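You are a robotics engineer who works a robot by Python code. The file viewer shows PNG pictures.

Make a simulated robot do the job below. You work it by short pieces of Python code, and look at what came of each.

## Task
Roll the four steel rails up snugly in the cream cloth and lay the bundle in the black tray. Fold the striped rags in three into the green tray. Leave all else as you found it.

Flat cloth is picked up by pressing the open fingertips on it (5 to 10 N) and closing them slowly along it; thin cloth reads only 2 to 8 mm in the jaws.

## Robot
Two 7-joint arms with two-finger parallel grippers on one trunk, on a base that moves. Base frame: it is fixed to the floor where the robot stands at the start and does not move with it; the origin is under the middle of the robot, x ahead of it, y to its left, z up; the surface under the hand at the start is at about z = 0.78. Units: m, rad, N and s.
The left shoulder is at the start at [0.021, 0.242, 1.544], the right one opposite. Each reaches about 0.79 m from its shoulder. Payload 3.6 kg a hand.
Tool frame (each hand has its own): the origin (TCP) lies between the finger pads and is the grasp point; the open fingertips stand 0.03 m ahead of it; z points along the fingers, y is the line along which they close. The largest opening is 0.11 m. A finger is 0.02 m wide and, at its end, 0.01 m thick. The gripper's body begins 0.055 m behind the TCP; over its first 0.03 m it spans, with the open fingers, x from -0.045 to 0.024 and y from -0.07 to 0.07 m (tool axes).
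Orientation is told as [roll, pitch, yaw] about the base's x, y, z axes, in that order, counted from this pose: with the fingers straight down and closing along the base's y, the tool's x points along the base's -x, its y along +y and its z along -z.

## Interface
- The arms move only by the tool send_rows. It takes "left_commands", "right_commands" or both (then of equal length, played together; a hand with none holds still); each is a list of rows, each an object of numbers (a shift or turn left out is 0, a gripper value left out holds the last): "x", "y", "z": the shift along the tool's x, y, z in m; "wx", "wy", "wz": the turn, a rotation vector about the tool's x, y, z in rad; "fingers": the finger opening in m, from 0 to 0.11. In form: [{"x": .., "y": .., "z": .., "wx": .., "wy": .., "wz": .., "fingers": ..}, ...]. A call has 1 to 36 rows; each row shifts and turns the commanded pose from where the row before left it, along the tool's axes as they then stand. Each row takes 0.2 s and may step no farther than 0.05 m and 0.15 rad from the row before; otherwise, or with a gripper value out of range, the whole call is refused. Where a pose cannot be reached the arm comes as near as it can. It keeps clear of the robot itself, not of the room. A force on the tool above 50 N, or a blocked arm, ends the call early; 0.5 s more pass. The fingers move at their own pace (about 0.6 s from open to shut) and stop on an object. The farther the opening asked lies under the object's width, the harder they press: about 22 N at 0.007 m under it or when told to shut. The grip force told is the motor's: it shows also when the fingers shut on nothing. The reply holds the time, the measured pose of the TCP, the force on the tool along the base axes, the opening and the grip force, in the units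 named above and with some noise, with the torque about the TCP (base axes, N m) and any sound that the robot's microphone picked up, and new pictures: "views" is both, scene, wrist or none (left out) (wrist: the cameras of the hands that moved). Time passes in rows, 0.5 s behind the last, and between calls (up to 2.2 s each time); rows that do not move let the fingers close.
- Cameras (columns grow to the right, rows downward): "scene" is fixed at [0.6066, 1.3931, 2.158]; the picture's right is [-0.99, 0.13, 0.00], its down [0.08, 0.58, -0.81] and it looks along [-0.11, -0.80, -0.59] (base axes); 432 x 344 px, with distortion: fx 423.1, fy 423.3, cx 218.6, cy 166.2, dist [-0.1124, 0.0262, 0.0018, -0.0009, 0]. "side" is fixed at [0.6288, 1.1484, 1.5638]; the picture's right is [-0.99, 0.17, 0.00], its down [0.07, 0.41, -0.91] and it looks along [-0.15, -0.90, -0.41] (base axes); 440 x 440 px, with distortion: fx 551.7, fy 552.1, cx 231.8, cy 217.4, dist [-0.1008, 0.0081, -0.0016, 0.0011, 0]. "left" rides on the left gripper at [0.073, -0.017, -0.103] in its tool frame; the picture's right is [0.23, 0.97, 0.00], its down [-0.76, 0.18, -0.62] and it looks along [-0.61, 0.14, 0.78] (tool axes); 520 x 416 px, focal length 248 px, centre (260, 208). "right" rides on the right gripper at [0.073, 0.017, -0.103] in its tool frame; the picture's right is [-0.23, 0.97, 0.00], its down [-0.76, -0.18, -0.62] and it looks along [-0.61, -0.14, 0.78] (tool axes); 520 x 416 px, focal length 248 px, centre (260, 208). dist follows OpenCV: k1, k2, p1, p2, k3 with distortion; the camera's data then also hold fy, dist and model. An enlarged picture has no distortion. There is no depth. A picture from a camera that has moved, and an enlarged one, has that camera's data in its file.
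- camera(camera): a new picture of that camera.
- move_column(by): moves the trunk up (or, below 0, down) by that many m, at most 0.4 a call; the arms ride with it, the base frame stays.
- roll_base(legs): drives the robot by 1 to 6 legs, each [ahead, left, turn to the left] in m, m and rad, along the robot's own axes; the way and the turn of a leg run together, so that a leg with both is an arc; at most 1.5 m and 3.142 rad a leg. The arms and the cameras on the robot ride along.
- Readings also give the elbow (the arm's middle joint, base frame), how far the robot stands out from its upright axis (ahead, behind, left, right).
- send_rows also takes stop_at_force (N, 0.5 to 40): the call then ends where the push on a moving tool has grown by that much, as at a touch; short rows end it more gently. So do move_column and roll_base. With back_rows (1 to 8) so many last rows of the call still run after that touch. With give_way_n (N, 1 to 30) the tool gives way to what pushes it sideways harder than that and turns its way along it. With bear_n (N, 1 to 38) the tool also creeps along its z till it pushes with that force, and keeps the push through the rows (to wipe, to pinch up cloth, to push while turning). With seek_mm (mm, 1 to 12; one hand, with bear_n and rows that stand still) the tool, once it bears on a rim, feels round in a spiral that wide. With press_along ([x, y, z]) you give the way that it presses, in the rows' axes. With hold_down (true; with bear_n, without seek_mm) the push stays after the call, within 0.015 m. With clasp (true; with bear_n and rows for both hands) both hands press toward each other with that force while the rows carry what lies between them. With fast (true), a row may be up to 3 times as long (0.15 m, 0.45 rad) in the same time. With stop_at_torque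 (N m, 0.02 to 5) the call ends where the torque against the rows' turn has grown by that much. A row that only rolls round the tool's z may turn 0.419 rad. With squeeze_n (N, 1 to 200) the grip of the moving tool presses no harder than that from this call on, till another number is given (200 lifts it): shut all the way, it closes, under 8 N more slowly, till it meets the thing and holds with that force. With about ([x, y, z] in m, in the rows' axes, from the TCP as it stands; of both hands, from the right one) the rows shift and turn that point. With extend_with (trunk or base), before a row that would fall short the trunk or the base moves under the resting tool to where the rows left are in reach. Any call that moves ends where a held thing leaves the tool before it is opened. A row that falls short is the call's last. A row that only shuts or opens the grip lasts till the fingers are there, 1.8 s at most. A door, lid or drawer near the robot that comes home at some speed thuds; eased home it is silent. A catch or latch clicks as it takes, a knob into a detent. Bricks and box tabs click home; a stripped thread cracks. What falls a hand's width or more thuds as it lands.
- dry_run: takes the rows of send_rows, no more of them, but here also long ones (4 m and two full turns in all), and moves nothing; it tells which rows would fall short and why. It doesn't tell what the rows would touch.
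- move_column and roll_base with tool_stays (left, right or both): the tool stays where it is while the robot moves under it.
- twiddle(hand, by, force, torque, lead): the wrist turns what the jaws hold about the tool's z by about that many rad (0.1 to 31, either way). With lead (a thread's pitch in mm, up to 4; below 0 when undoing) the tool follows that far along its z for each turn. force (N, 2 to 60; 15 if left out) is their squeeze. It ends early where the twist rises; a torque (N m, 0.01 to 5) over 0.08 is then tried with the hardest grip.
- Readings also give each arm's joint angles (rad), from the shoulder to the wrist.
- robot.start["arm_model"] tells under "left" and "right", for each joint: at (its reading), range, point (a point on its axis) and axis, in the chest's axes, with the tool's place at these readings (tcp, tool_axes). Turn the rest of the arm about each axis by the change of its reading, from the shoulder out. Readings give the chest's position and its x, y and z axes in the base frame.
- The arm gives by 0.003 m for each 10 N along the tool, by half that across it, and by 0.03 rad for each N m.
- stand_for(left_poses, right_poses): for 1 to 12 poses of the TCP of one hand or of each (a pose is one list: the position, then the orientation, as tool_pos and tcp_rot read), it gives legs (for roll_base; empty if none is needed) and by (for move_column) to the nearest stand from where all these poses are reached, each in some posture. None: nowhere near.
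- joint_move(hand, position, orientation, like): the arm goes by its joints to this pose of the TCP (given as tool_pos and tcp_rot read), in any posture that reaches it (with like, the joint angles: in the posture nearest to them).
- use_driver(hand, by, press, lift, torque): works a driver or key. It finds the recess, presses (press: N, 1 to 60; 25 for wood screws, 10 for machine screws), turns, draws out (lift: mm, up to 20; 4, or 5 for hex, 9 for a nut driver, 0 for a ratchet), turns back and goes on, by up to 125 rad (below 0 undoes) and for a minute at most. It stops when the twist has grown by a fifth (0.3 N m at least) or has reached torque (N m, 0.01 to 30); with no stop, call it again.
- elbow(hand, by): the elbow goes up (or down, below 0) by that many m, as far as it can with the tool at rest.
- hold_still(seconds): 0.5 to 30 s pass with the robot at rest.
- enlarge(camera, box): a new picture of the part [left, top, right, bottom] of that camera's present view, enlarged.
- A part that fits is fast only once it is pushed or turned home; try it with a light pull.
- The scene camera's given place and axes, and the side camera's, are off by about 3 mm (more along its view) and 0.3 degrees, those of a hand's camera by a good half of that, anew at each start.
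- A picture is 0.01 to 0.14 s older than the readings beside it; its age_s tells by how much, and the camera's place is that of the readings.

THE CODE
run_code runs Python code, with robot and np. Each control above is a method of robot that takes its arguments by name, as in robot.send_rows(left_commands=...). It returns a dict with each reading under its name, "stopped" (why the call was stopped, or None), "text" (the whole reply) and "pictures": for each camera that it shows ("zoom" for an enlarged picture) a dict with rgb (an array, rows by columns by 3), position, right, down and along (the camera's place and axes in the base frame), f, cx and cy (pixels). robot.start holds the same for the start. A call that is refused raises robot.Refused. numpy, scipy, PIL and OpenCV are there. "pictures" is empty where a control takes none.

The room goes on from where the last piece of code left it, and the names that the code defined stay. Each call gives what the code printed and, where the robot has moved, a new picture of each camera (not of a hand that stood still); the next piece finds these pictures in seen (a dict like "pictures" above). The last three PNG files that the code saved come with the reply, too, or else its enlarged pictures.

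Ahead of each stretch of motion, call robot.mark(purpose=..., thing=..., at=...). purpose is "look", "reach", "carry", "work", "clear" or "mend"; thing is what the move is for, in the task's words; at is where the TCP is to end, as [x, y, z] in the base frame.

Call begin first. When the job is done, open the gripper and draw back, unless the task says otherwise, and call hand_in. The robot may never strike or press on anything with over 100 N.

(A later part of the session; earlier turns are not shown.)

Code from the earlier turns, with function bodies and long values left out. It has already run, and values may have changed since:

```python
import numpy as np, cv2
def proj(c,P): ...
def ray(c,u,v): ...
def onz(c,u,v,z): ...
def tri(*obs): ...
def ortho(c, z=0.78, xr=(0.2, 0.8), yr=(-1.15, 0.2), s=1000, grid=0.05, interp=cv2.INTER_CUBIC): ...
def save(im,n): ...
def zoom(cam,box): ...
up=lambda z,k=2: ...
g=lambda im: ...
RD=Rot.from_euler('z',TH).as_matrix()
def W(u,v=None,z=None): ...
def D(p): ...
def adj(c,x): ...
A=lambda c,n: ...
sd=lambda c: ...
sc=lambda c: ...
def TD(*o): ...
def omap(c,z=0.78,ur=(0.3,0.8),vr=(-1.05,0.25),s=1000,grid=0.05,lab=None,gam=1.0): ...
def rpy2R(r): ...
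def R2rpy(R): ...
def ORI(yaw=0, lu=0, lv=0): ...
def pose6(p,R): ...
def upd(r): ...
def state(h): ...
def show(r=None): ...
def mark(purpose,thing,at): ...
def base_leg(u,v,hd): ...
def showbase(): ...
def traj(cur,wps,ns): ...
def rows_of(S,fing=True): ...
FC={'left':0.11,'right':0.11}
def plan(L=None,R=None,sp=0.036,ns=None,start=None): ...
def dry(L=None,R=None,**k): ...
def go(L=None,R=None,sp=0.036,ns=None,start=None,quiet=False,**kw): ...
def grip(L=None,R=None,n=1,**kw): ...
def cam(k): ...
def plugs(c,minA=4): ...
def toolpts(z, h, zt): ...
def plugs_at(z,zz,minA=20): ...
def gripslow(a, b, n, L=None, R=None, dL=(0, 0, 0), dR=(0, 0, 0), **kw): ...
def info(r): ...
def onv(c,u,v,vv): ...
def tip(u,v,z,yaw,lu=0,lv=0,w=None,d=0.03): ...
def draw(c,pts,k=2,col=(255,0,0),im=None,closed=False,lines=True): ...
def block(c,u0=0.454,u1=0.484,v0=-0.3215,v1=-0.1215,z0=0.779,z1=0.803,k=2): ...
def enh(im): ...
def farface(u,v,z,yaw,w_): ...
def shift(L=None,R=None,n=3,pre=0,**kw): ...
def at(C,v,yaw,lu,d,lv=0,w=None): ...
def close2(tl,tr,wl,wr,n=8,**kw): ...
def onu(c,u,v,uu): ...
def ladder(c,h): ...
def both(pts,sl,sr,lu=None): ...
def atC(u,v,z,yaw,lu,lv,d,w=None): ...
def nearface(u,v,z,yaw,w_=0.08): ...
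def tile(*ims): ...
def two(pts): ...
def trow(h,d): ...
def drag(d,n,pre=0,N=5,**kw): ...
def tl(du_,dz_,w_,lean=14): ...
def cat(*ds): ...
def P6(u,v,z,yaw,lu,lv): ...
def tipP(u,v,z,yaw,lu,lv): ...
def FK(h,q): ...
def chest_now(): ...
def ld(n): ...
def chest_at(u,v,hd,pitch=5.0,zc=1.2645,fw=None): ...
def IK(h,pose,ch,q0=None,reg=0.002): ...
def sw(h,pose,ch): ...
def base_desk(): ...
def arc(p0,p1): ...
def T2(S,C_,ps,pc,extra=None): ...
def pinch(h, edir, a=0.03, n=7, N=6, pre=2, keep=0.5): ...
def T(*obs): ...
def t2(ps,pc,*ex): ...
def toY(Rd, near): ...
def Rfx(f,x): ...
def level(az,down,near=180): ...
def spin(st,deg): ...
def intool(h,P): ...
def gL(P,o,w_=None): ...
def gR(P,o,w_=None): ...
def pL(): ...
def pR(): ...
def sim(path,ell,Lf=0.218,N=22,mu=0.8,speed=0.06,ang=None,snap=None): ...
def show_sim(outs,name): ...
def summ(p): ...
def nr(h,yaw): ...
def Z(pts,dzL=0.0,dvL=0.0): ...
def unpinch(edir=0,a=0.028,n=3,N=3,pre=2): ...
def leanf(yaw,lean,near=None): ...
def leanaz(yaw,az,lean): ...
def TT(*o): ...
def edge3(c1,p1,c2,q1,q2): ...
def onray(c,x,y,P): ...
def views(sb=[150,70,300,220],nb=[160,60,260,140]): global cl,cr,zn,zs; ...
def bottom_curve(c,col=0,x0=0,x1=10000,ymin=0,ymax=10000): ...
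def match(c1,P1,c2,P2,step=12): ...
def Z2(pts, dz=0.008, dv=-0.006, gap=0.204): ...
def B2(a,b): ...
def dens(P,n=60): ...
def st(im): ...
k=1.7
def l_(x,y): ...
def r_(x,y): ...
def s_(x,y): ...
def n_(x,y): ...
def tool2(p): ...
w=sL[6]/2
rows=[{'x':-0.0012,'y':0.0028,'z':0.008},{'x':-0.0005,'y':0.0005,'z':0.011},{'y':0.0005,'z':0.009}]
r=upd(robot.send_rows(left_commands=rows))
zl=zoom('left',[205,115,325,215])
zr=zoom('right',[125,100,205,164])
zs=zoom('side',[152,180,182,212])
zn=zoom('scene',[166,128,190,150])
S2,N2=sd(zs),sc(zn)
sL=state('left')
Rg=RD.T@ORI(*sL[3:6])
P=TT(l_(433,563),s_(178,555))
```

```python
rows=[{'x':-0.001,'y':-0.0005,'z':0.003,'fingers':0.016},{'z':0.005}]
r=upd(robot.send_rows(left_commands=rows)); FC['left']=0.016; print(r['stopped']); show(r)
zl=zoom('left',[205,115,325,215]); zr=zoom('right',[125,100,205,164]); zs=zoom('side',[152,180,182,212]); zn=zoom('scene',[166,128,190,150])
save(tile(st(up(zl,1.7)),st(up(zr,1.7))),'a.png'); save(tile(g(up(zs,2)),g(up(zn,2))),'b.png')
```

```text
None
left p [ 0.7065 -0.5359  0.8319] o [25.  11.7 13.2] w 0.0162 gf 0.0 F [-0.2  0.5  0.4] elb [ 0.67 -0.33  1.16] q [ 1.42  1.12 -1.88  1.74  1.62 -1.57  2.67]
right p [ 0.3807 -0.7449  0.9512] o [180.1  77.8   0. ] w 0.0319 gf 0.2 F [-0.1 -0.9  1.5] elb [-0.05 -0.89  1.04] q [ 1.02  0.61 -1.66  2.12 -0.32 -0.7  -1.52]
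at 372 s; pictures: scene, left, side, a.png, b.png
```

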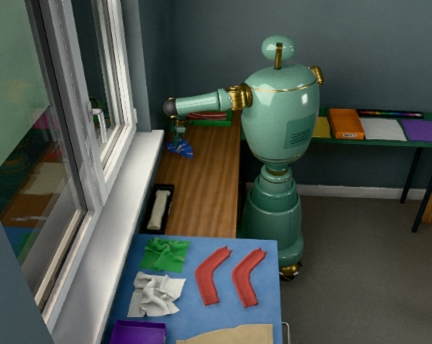

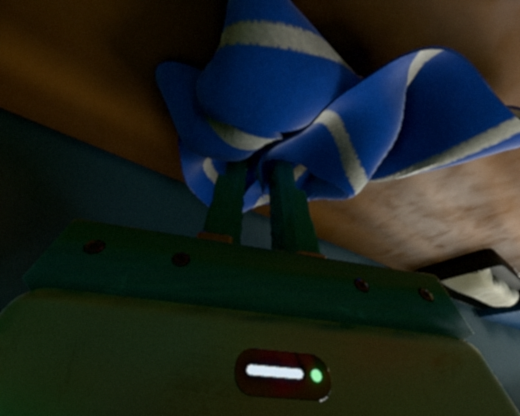

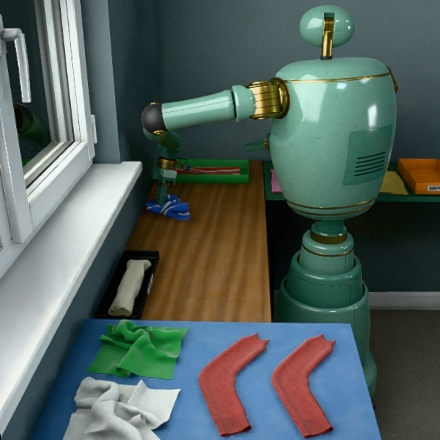

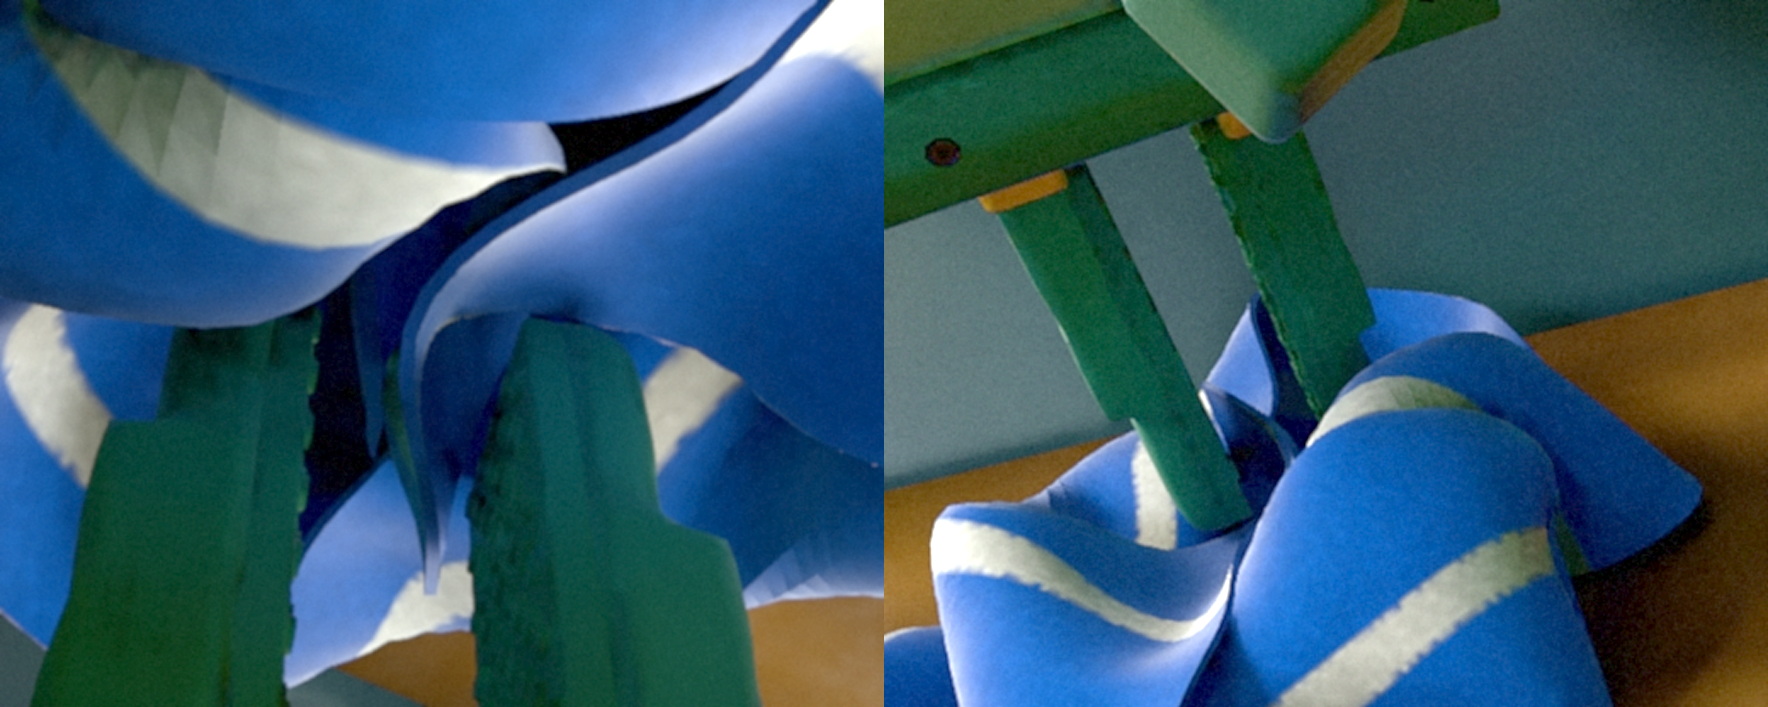

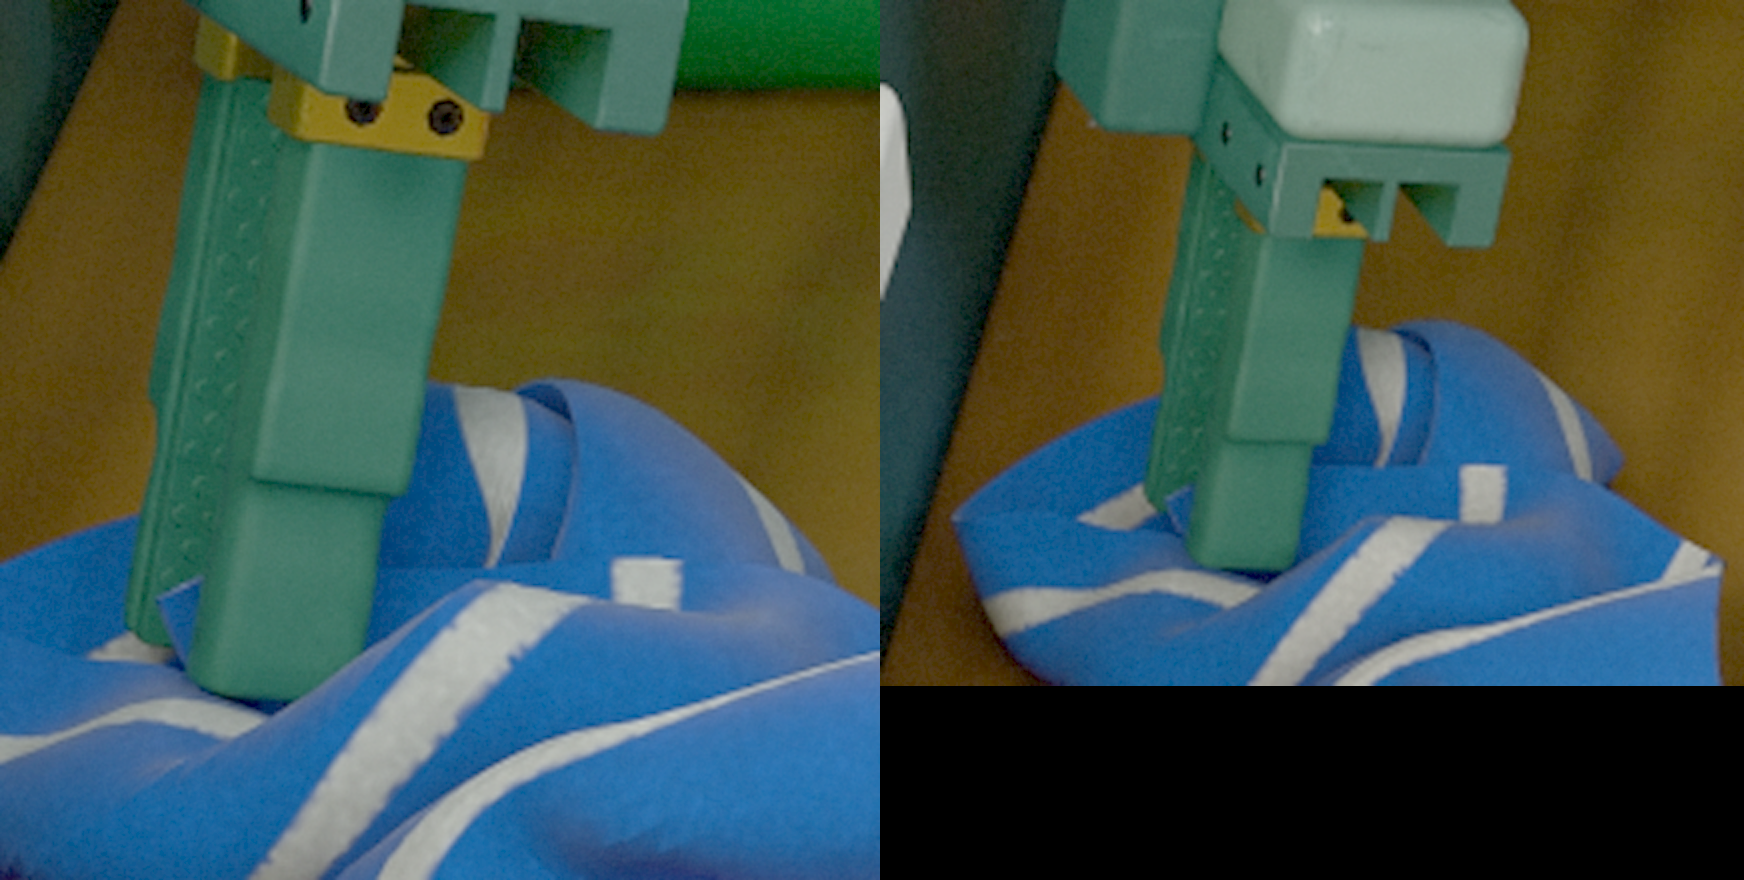

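```python
r=upd(robot.send_rows(left_commands=[{'y':0.002,'fingers':0.0},{},{}])); FC['left']=0.0; show(r)
w=tip(0.690,-0.545,0.865,15,11,5)
mark('carry','blue striped rag',w)
r=go(L=[w],ns=[4])
zl=zoom('left',[165,40,365,220]); zr=zoom('right',[105,70,225,184]); zs=zoom('side',[142,168,196,226]); zn=zoom('scene',[160,120,200,160])
save(tile(st(up(zl,1.7)),st(up(zr,1.7))),'a.png'); save(tile(g(up(zs,2)),g(up(zn,2))),'b.png')
```

```text
left p [ 0.706  -0.5344  0.8323] o [25.1 11.7 13.3] w 0.0029 gf 20.3 F [0.1 0.7 0.5] elb [ 0.67 -0.33  1.16] q [ 1.42  1.13 -1.88  1.75  1.62 -1.57  2.67]
right p [ 0.3808 -0.7449  0.9511] o [180.1  77.8   0. ] w 0.0319 gf 0.1 F [-0.2 -1.   1.6] elb [-0.05 -0.89  1.04] q [ 1.02  0.61 -1.66  2.12 -0.32 -0.7  -1.52]
["left joints allow a turn about the tool's z of: [5.411, -0.349]"]
left p [ 0.6844 -0.5472  0.894 ] o [15.1 11.3  4.6] w 0.0026 gf 20.6 F [ 0.2  0.6 -0.1] elb [ 0.66 -0.29  1.18] q [ 1.51  1.26 -1.8   1.98  1.64 -1.61  2.54]
right p [ 0.3808 -0.745   0.9511] o [180.1  77.8   0. ] w 0.0319 gf 0.0 F [-0.3 -0.9  1.3] elb [-0.05 -0.89  1.04] q [ 1.02  0.61 -1.66  2.12 -0.32 -0.7  -1.52]
at 374 s; pictures: scene, left, side, a.png, b.png
```

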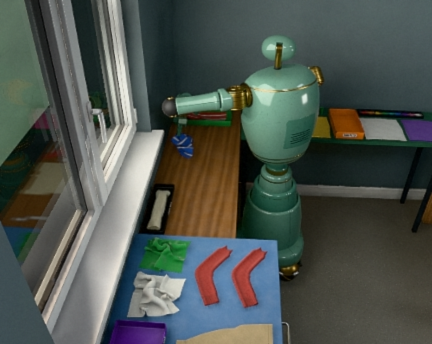

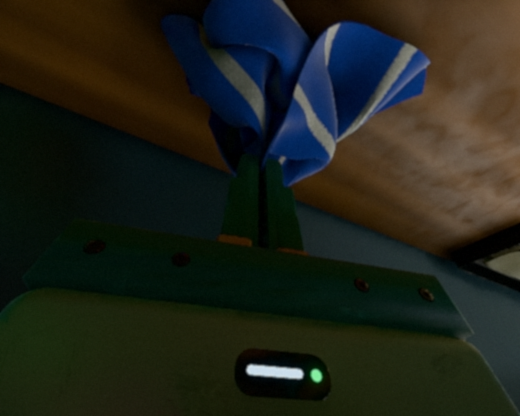

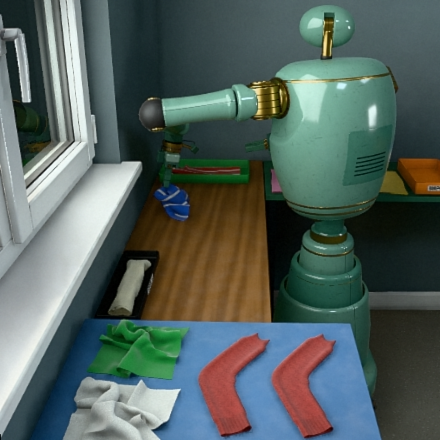

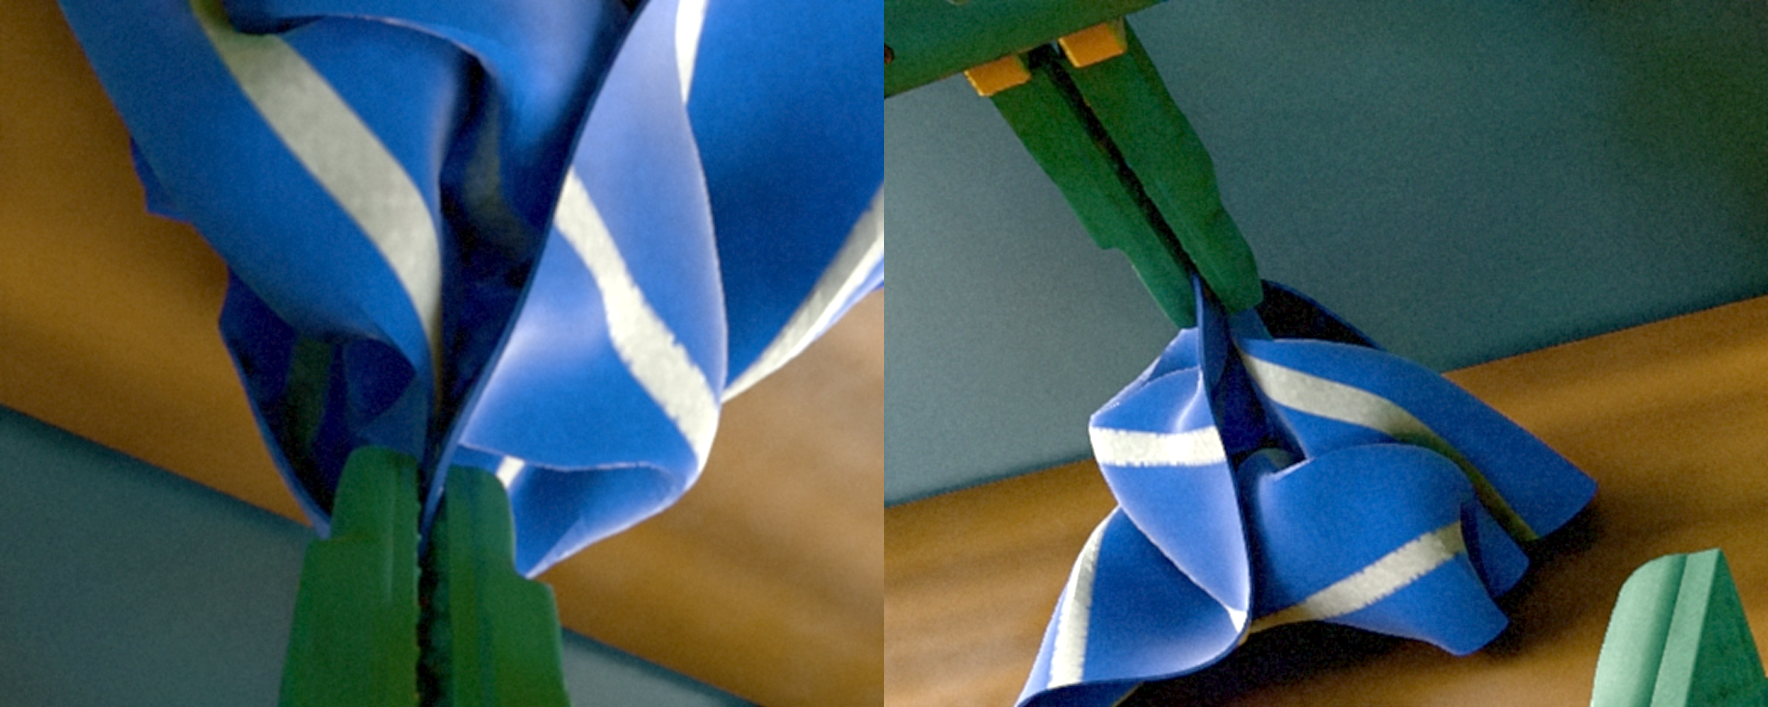

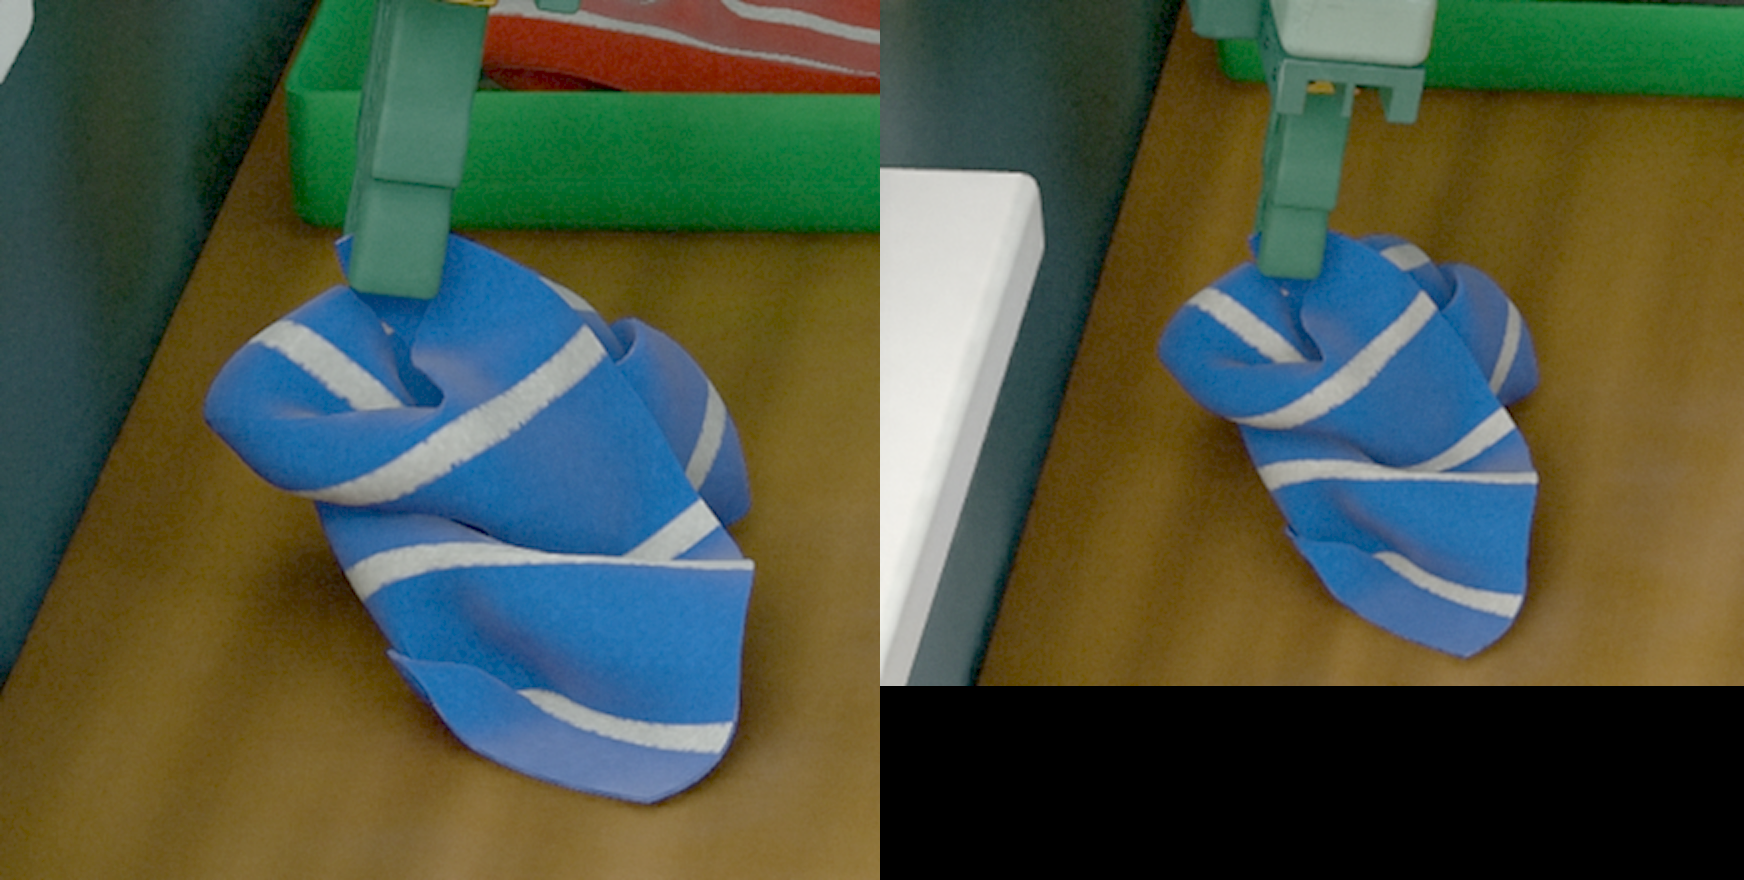

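```python
L=[tip(0.665,-0.585,0.95,-5,11,0),tip(0.63,-0.64,1.04,-40,11,-8)]
dry(L=L+[tip(0.59,-0.70,1.13,-80,12,-14),tip(0.565,-0.74,1.19,-120,12,-18)])
mark('carry','blue striped rag',L[-1])
r=go(L=L)
zs=zoom('side',[140,100,240,220]); zn=zoom('scene',[160,75,230,160]); cr=cam('right'); cl=cam('left')
save(tile(g(up(zs,2)),g(up(zn,2))),'b.png'); save(tile(g(up(cr,1.7)),g(up(cl,1.7))),'a.png')
```

```text
24 rows: every row is in reach
["left joints allow a turn about the tool's z of: [5.411, -1.222]"]
left p [ 0.6232 -0.6366  1.0696] o [-40.   10.9  -7.5] w 0.0026 gf 20.7 F [0.2 0.6 0. ] elb [ 0.67 -0.33  1.24] q [ 1.84  1.13 -1.6   2.11  2.08 -1.92  1.86]
right p [ 0.3808 -0.7449  0.9511] o [180.1  77.8   0. ] w 0.0319 gf 0.1 F [-0.1 -0.8  1.7] elb [-0.05 -0.89  1.04] q [ 1.02  0.61 -1.66  2.12 -0.32 -0.7  -1.52]
at 378 s; pictures: scene, left, side, b.png, a.png
```

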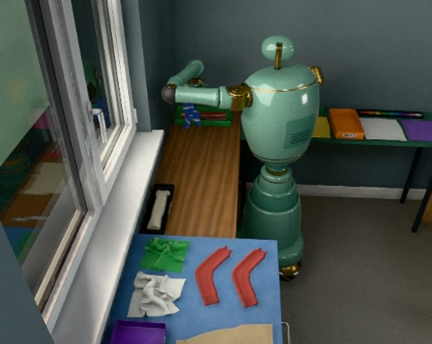

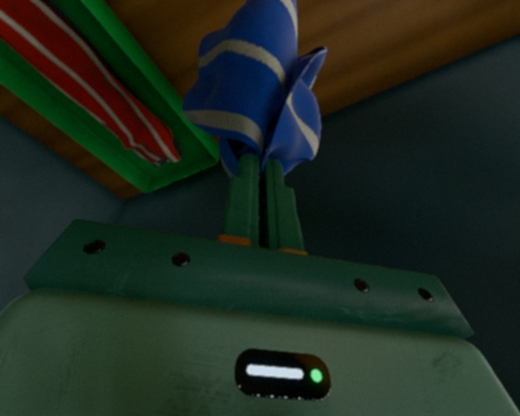

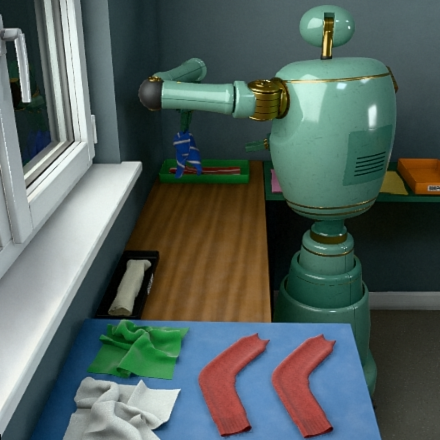

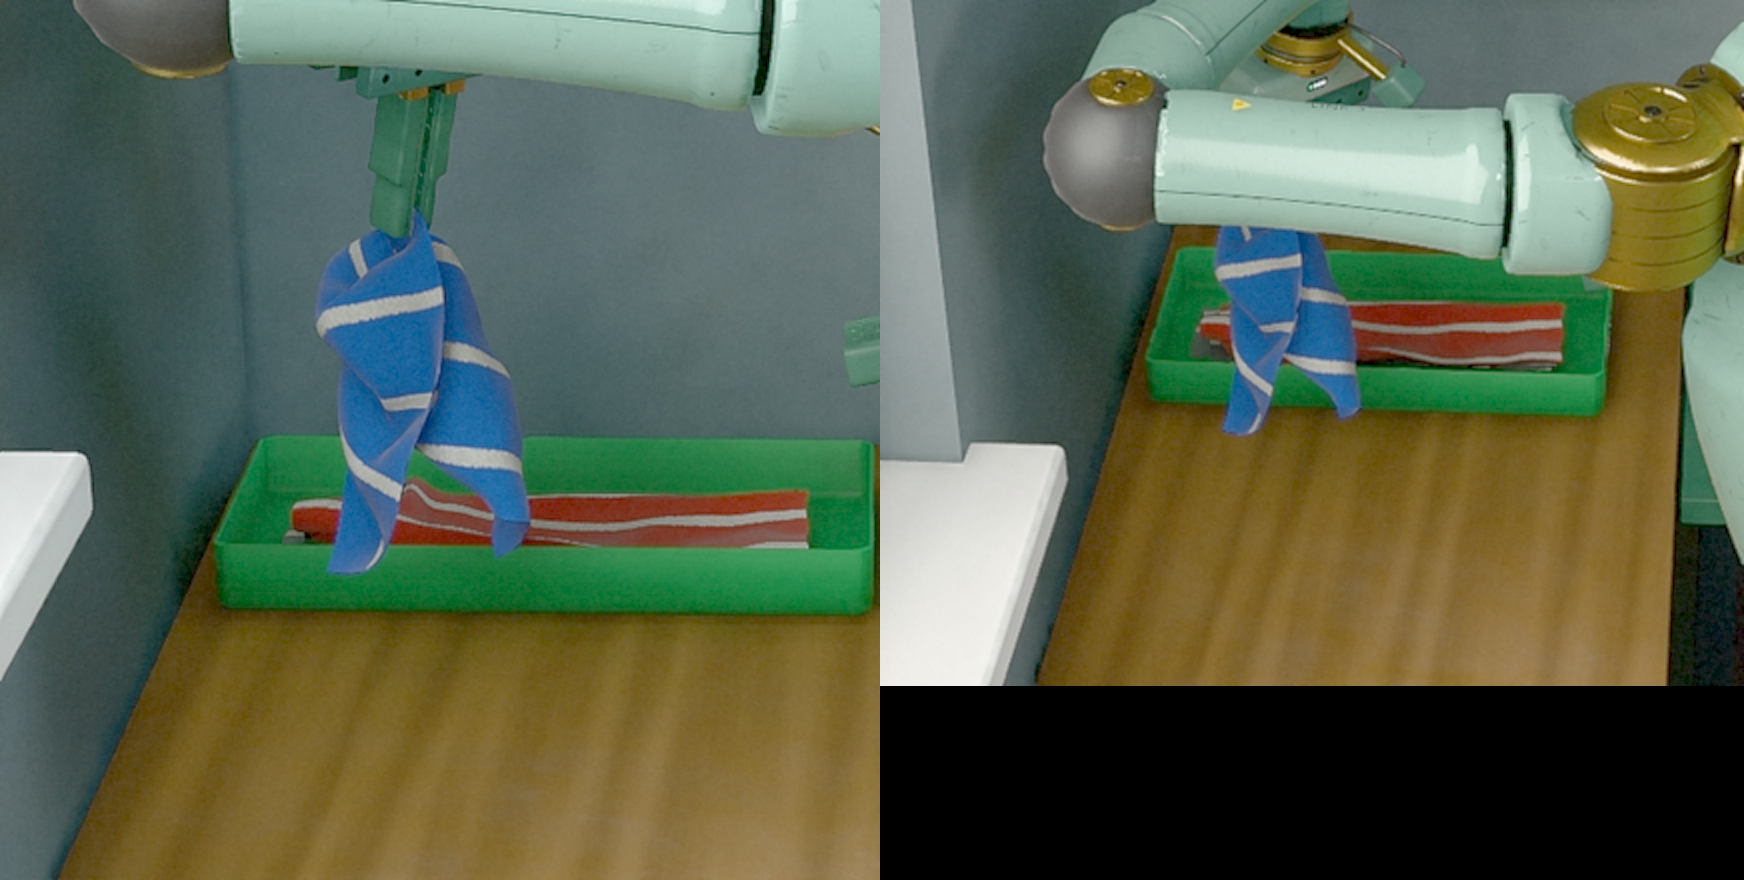

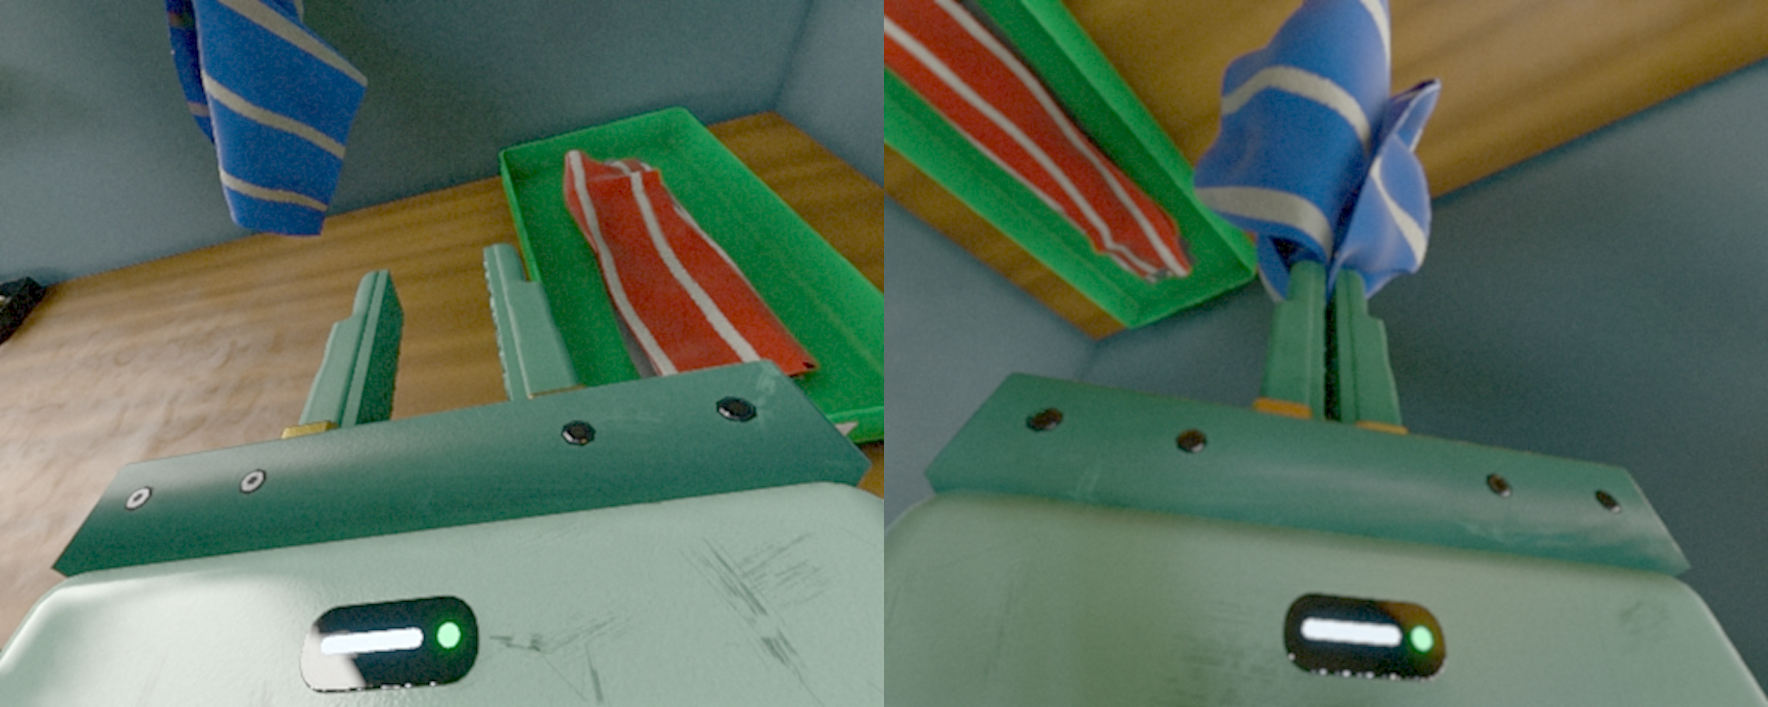

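```python
L=[tip(0.605,-0.67,1.035,-90,11,-10),tip(0.585,-0.695,1.025,-140,10,-10)]
dry(L=L)
mark('carry','blue striped rag',L[-1])
r=go(L=L)
zs=zoom('side',[160,115,240,205]); zn=zoom('scene',[170,85,225,140]); cr=cam('right'); cl=cam('left')
save(tile(g(up(zs,2)),g(up(zn,2))),'b.png'); save(tile(g(up(cr,1.7)),g(up(cl,1.7))),'a.png')
```

```text
16 rows: every row is in reach
["left joints allow a turn about the tool's z of: [3.665, -2.793]"]
left p [ 0.5799 -0.6898  1.0543] o [-139.9   10.   -10.4] w 0.0026 gf 20.5 F [ 0.4  0.5 -0.2] elb [ 0.67 -0.39  1.21] q [ 1.64  0.94 -1.42  2.08  2.   -1.97  0.28]
right p [ 0.3807 -0.745   0.9512] o [180.1  77.8   0. ] w 0.0319 gf 0.1 F [-0.3 -0.9  1.4] elb [-0.05 -0.89  1.04] q [ 1.02  0.61 -1.66  2.12 -0.32 -0.7  -1.52]
at 382 s; pictures: scene, left, side, b.png, a.png
```

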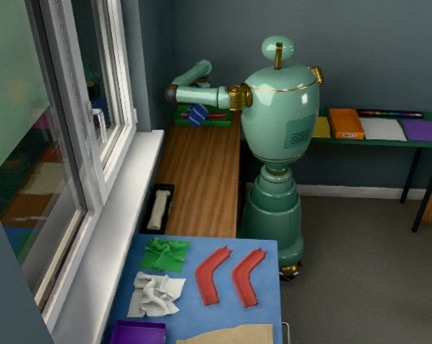

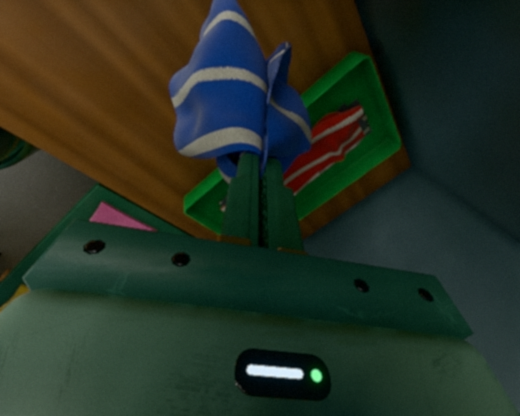

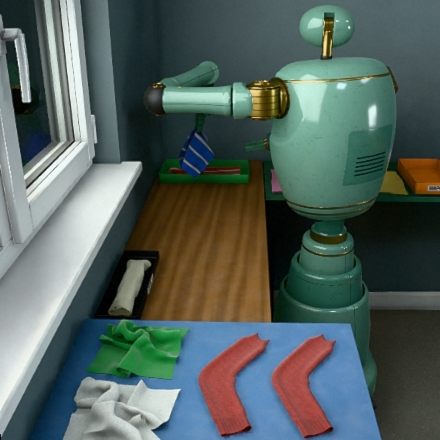

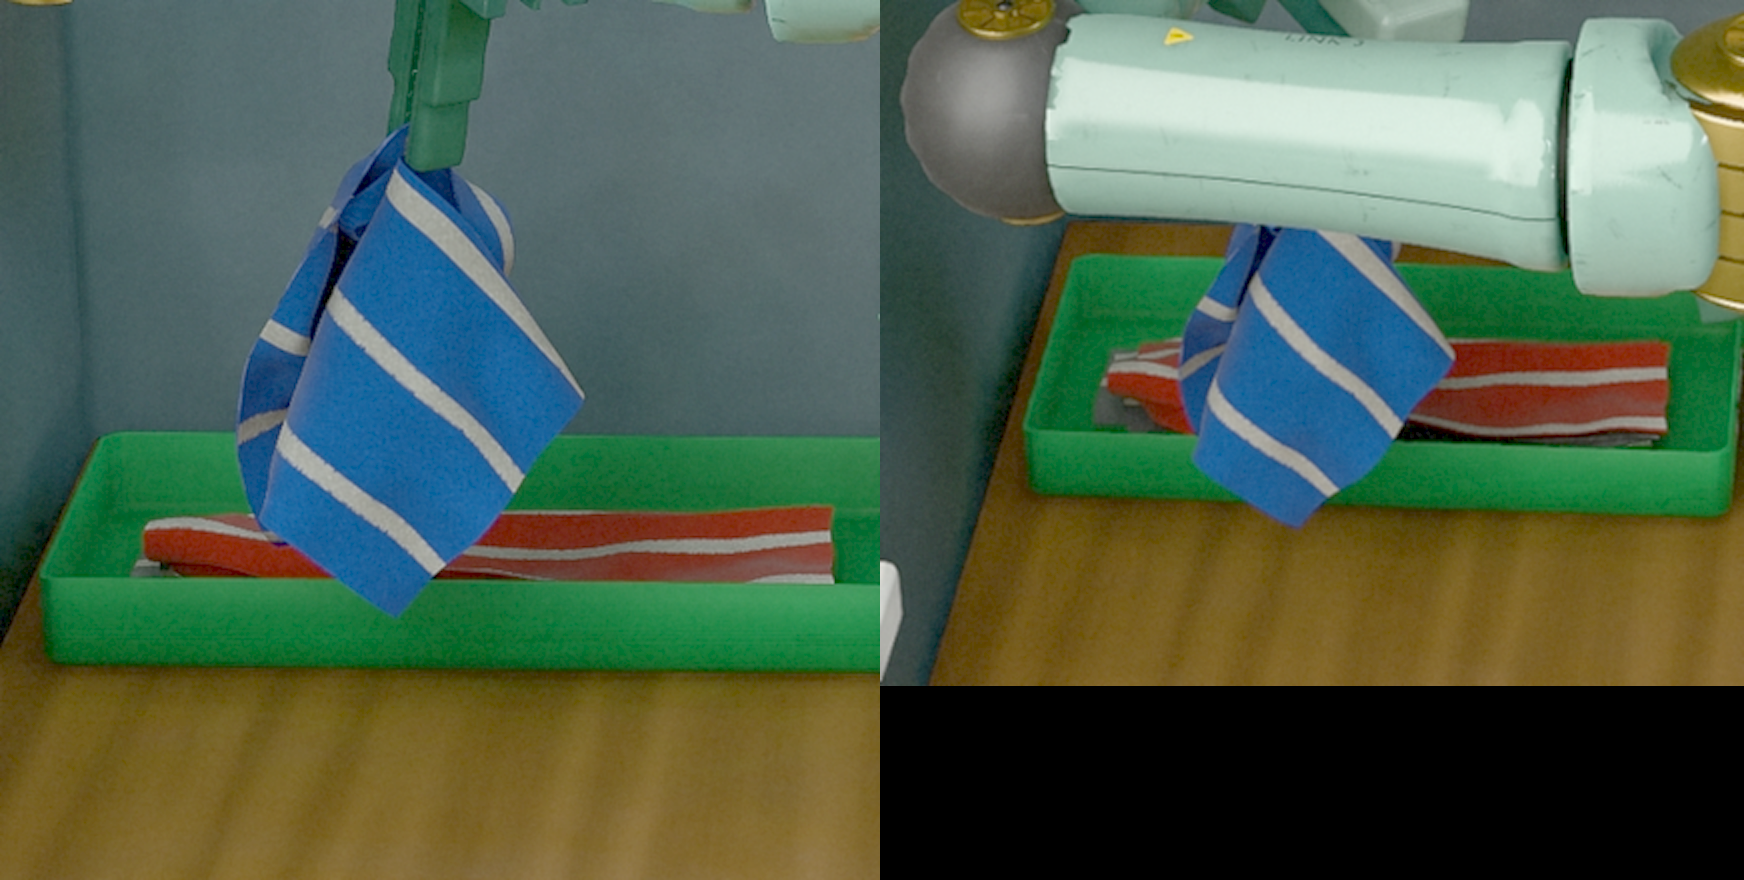

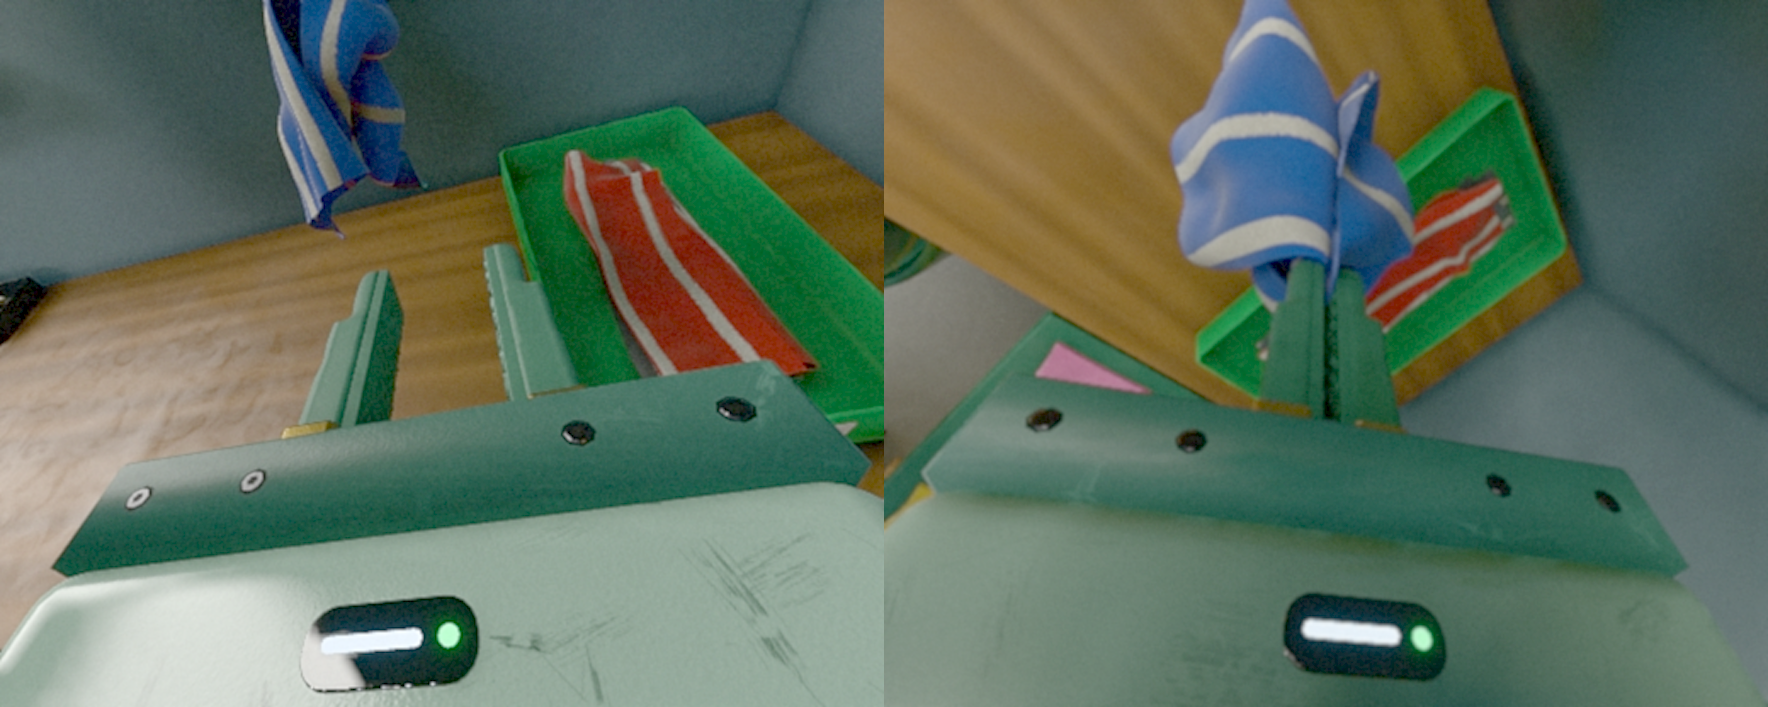

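```python
zr=zoom('right',[120,0,300,150]); zl=zoom('left',[150,0,350,190])
save(tile(st(up(zr,1.7)),st(up(zl,1.7))),'a.png')
S2,N2=sd(zs),sc(zn)
print('B',TT(s_(397,617),n_(1299,529)),'fold end',TT(s_(585,397),n_(1455,360)))
```

```text
B (array([ 0.5925, -0.6408,  0.8626]), array([2.4, 2.4])) fold end (array([ 0.5212, -0.6732,  0.939 ]), array([1.2, 1.2]))
at 382 s; pictures: a.png
```

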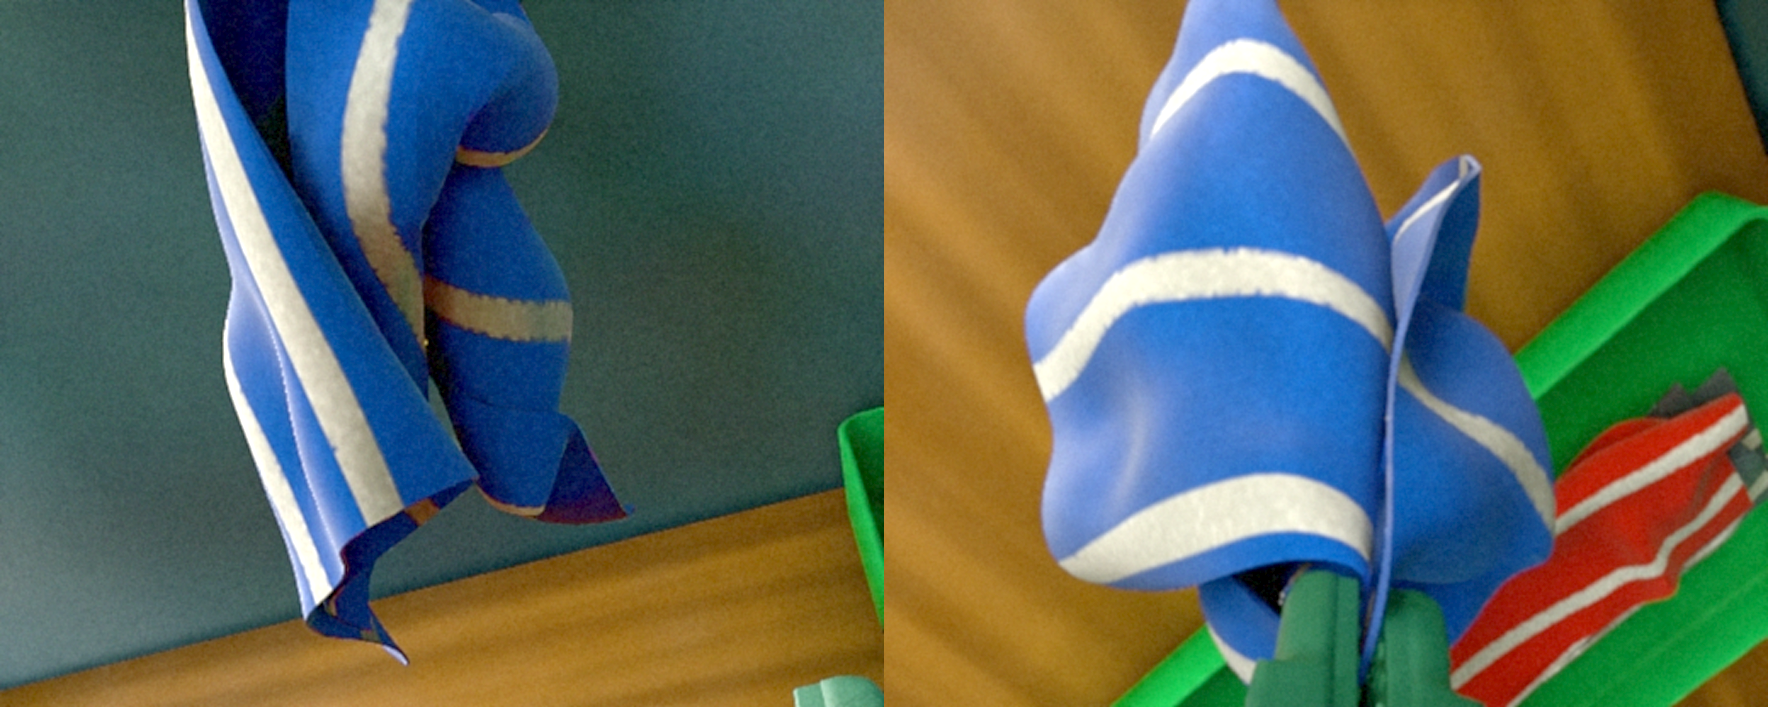

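```python
zs=zoom('side',[190,125,222,170]); zn=zoom('scene',[195,100,213,118])
S3,N3=sd(zs),sc(zn)
save(tile(g(up(zs,2)),g(up(zn,2))),'b.png')
def r0(x,y): return (zr,x/k,y/k)
for nm,a,b,c in [('A',(475,480),(585,397),(1455,358)),('st1 in',(365,525),(583,400),(1453,362)),('st2 a',(333,590),(524,478),(1404,424)),('st2 b',(318,603),(516,491),(1398,434))]:
    print(nm,TT(r0(*a),s_(*b),n_(*c)),TT(r0(*a),s_(*b)))
```

```text
A (array([ 0.5251, -0.7038,  0.9292]), array([6.3, 3. , 5.4])) (array([ 0.5239, -0.706 ,  0.9319]), array([3.9, 3.9]))
st1 in (array([ 0.5227, -0.6826,  0.9336]), array([0.4, 1.7, 1.7])) (array([ 0.5213, -0.6832,  0.9342]), array([0.3, 0.3]))
st2 a (array([ 0.5441, -0.6614,  0.9102]), array([0.6, 1.6, 1.8])) (array([ 0.5426, -0.6618,  0.9105]), array([0.1, 0.1]))
st2 b (array([ 0.5465, -0.6559,  0.9072]), array([1.1, 1.2, 1.9])) (array([ 0.5451, -0.656 ,  0.9071]), array([0.3, 0.3]))
at 382 s; pictures: b.png
```

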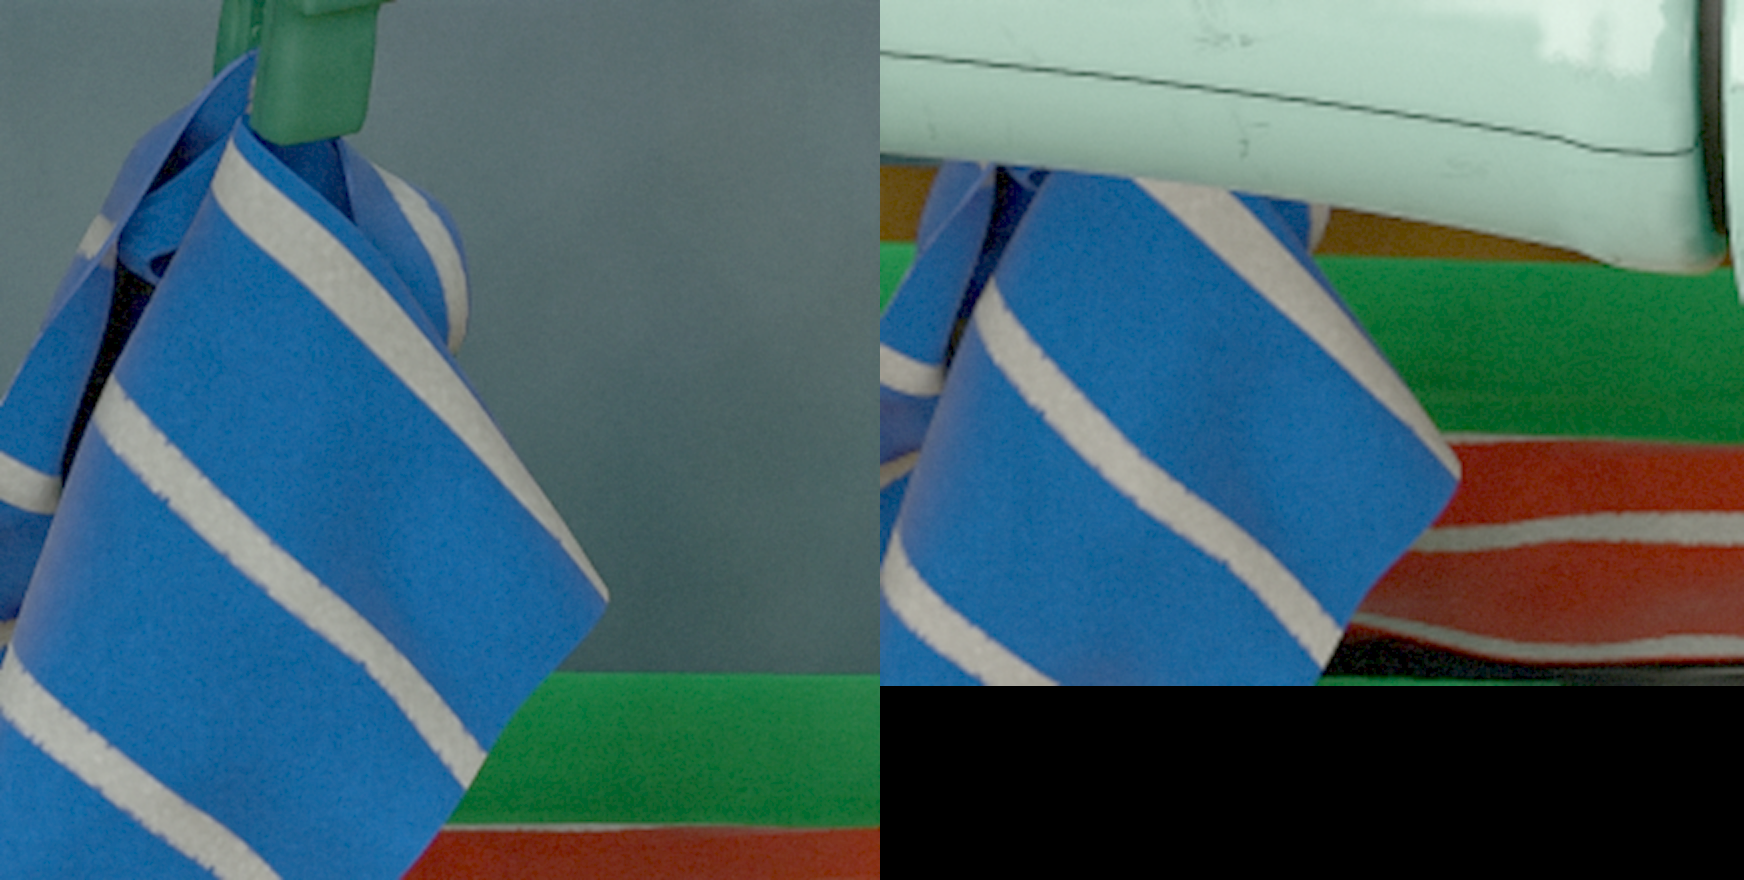

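```python
d=D(ray(zr,475/k,480/k)); o=D(np.array(zr['position'])); s1=np.array([0.5217,-0.6832,0.934])
for t in np.arange(0.255,0.30,0.005):
    p=o+t*d; print(np.round(p,4),round(np.linalg.norm(p-s1),4),np.round(proj(S3,W(p))[0]*2),np.round(proj(zl,W(p))[0]*k+[884,0]))
```

```text
[ 0.521  -0.708   0.9374] 0.0251 [617. 548.] [1121.  631.]
[ 0.5254 -0.707   0.9353] 0.0241 [594. 560.] [1129.  614.]
[ 0.5298 -0.7059  0.9333] 0.0241 [570. 572.] [1138.  596.]
[ 0.5343 -0.7048  0.9312] 0.0252 [547. 584.] [1147.  579.]
[ 0.5387 -0.7038  0.9291] 0.0271 [524. 596.] [1155.  561.]
[ 0.5431 -0.7027  0.927 ] 0.0298 [500. 608.] [1164.  544.]
[ 0.5475 -0.7017  0.925 ] 0.033 [477. 620.] [1173.  526.]
[ 0.552  -0.7006  0.9229] 0.0366 [454. 632.] [1181.  509.]
[ 0.5564 -0.6995  0.9208] 0.0405 [430. 644.] [1190.  491.]
at 382 s; pictures: none, as the robot has not moved
```

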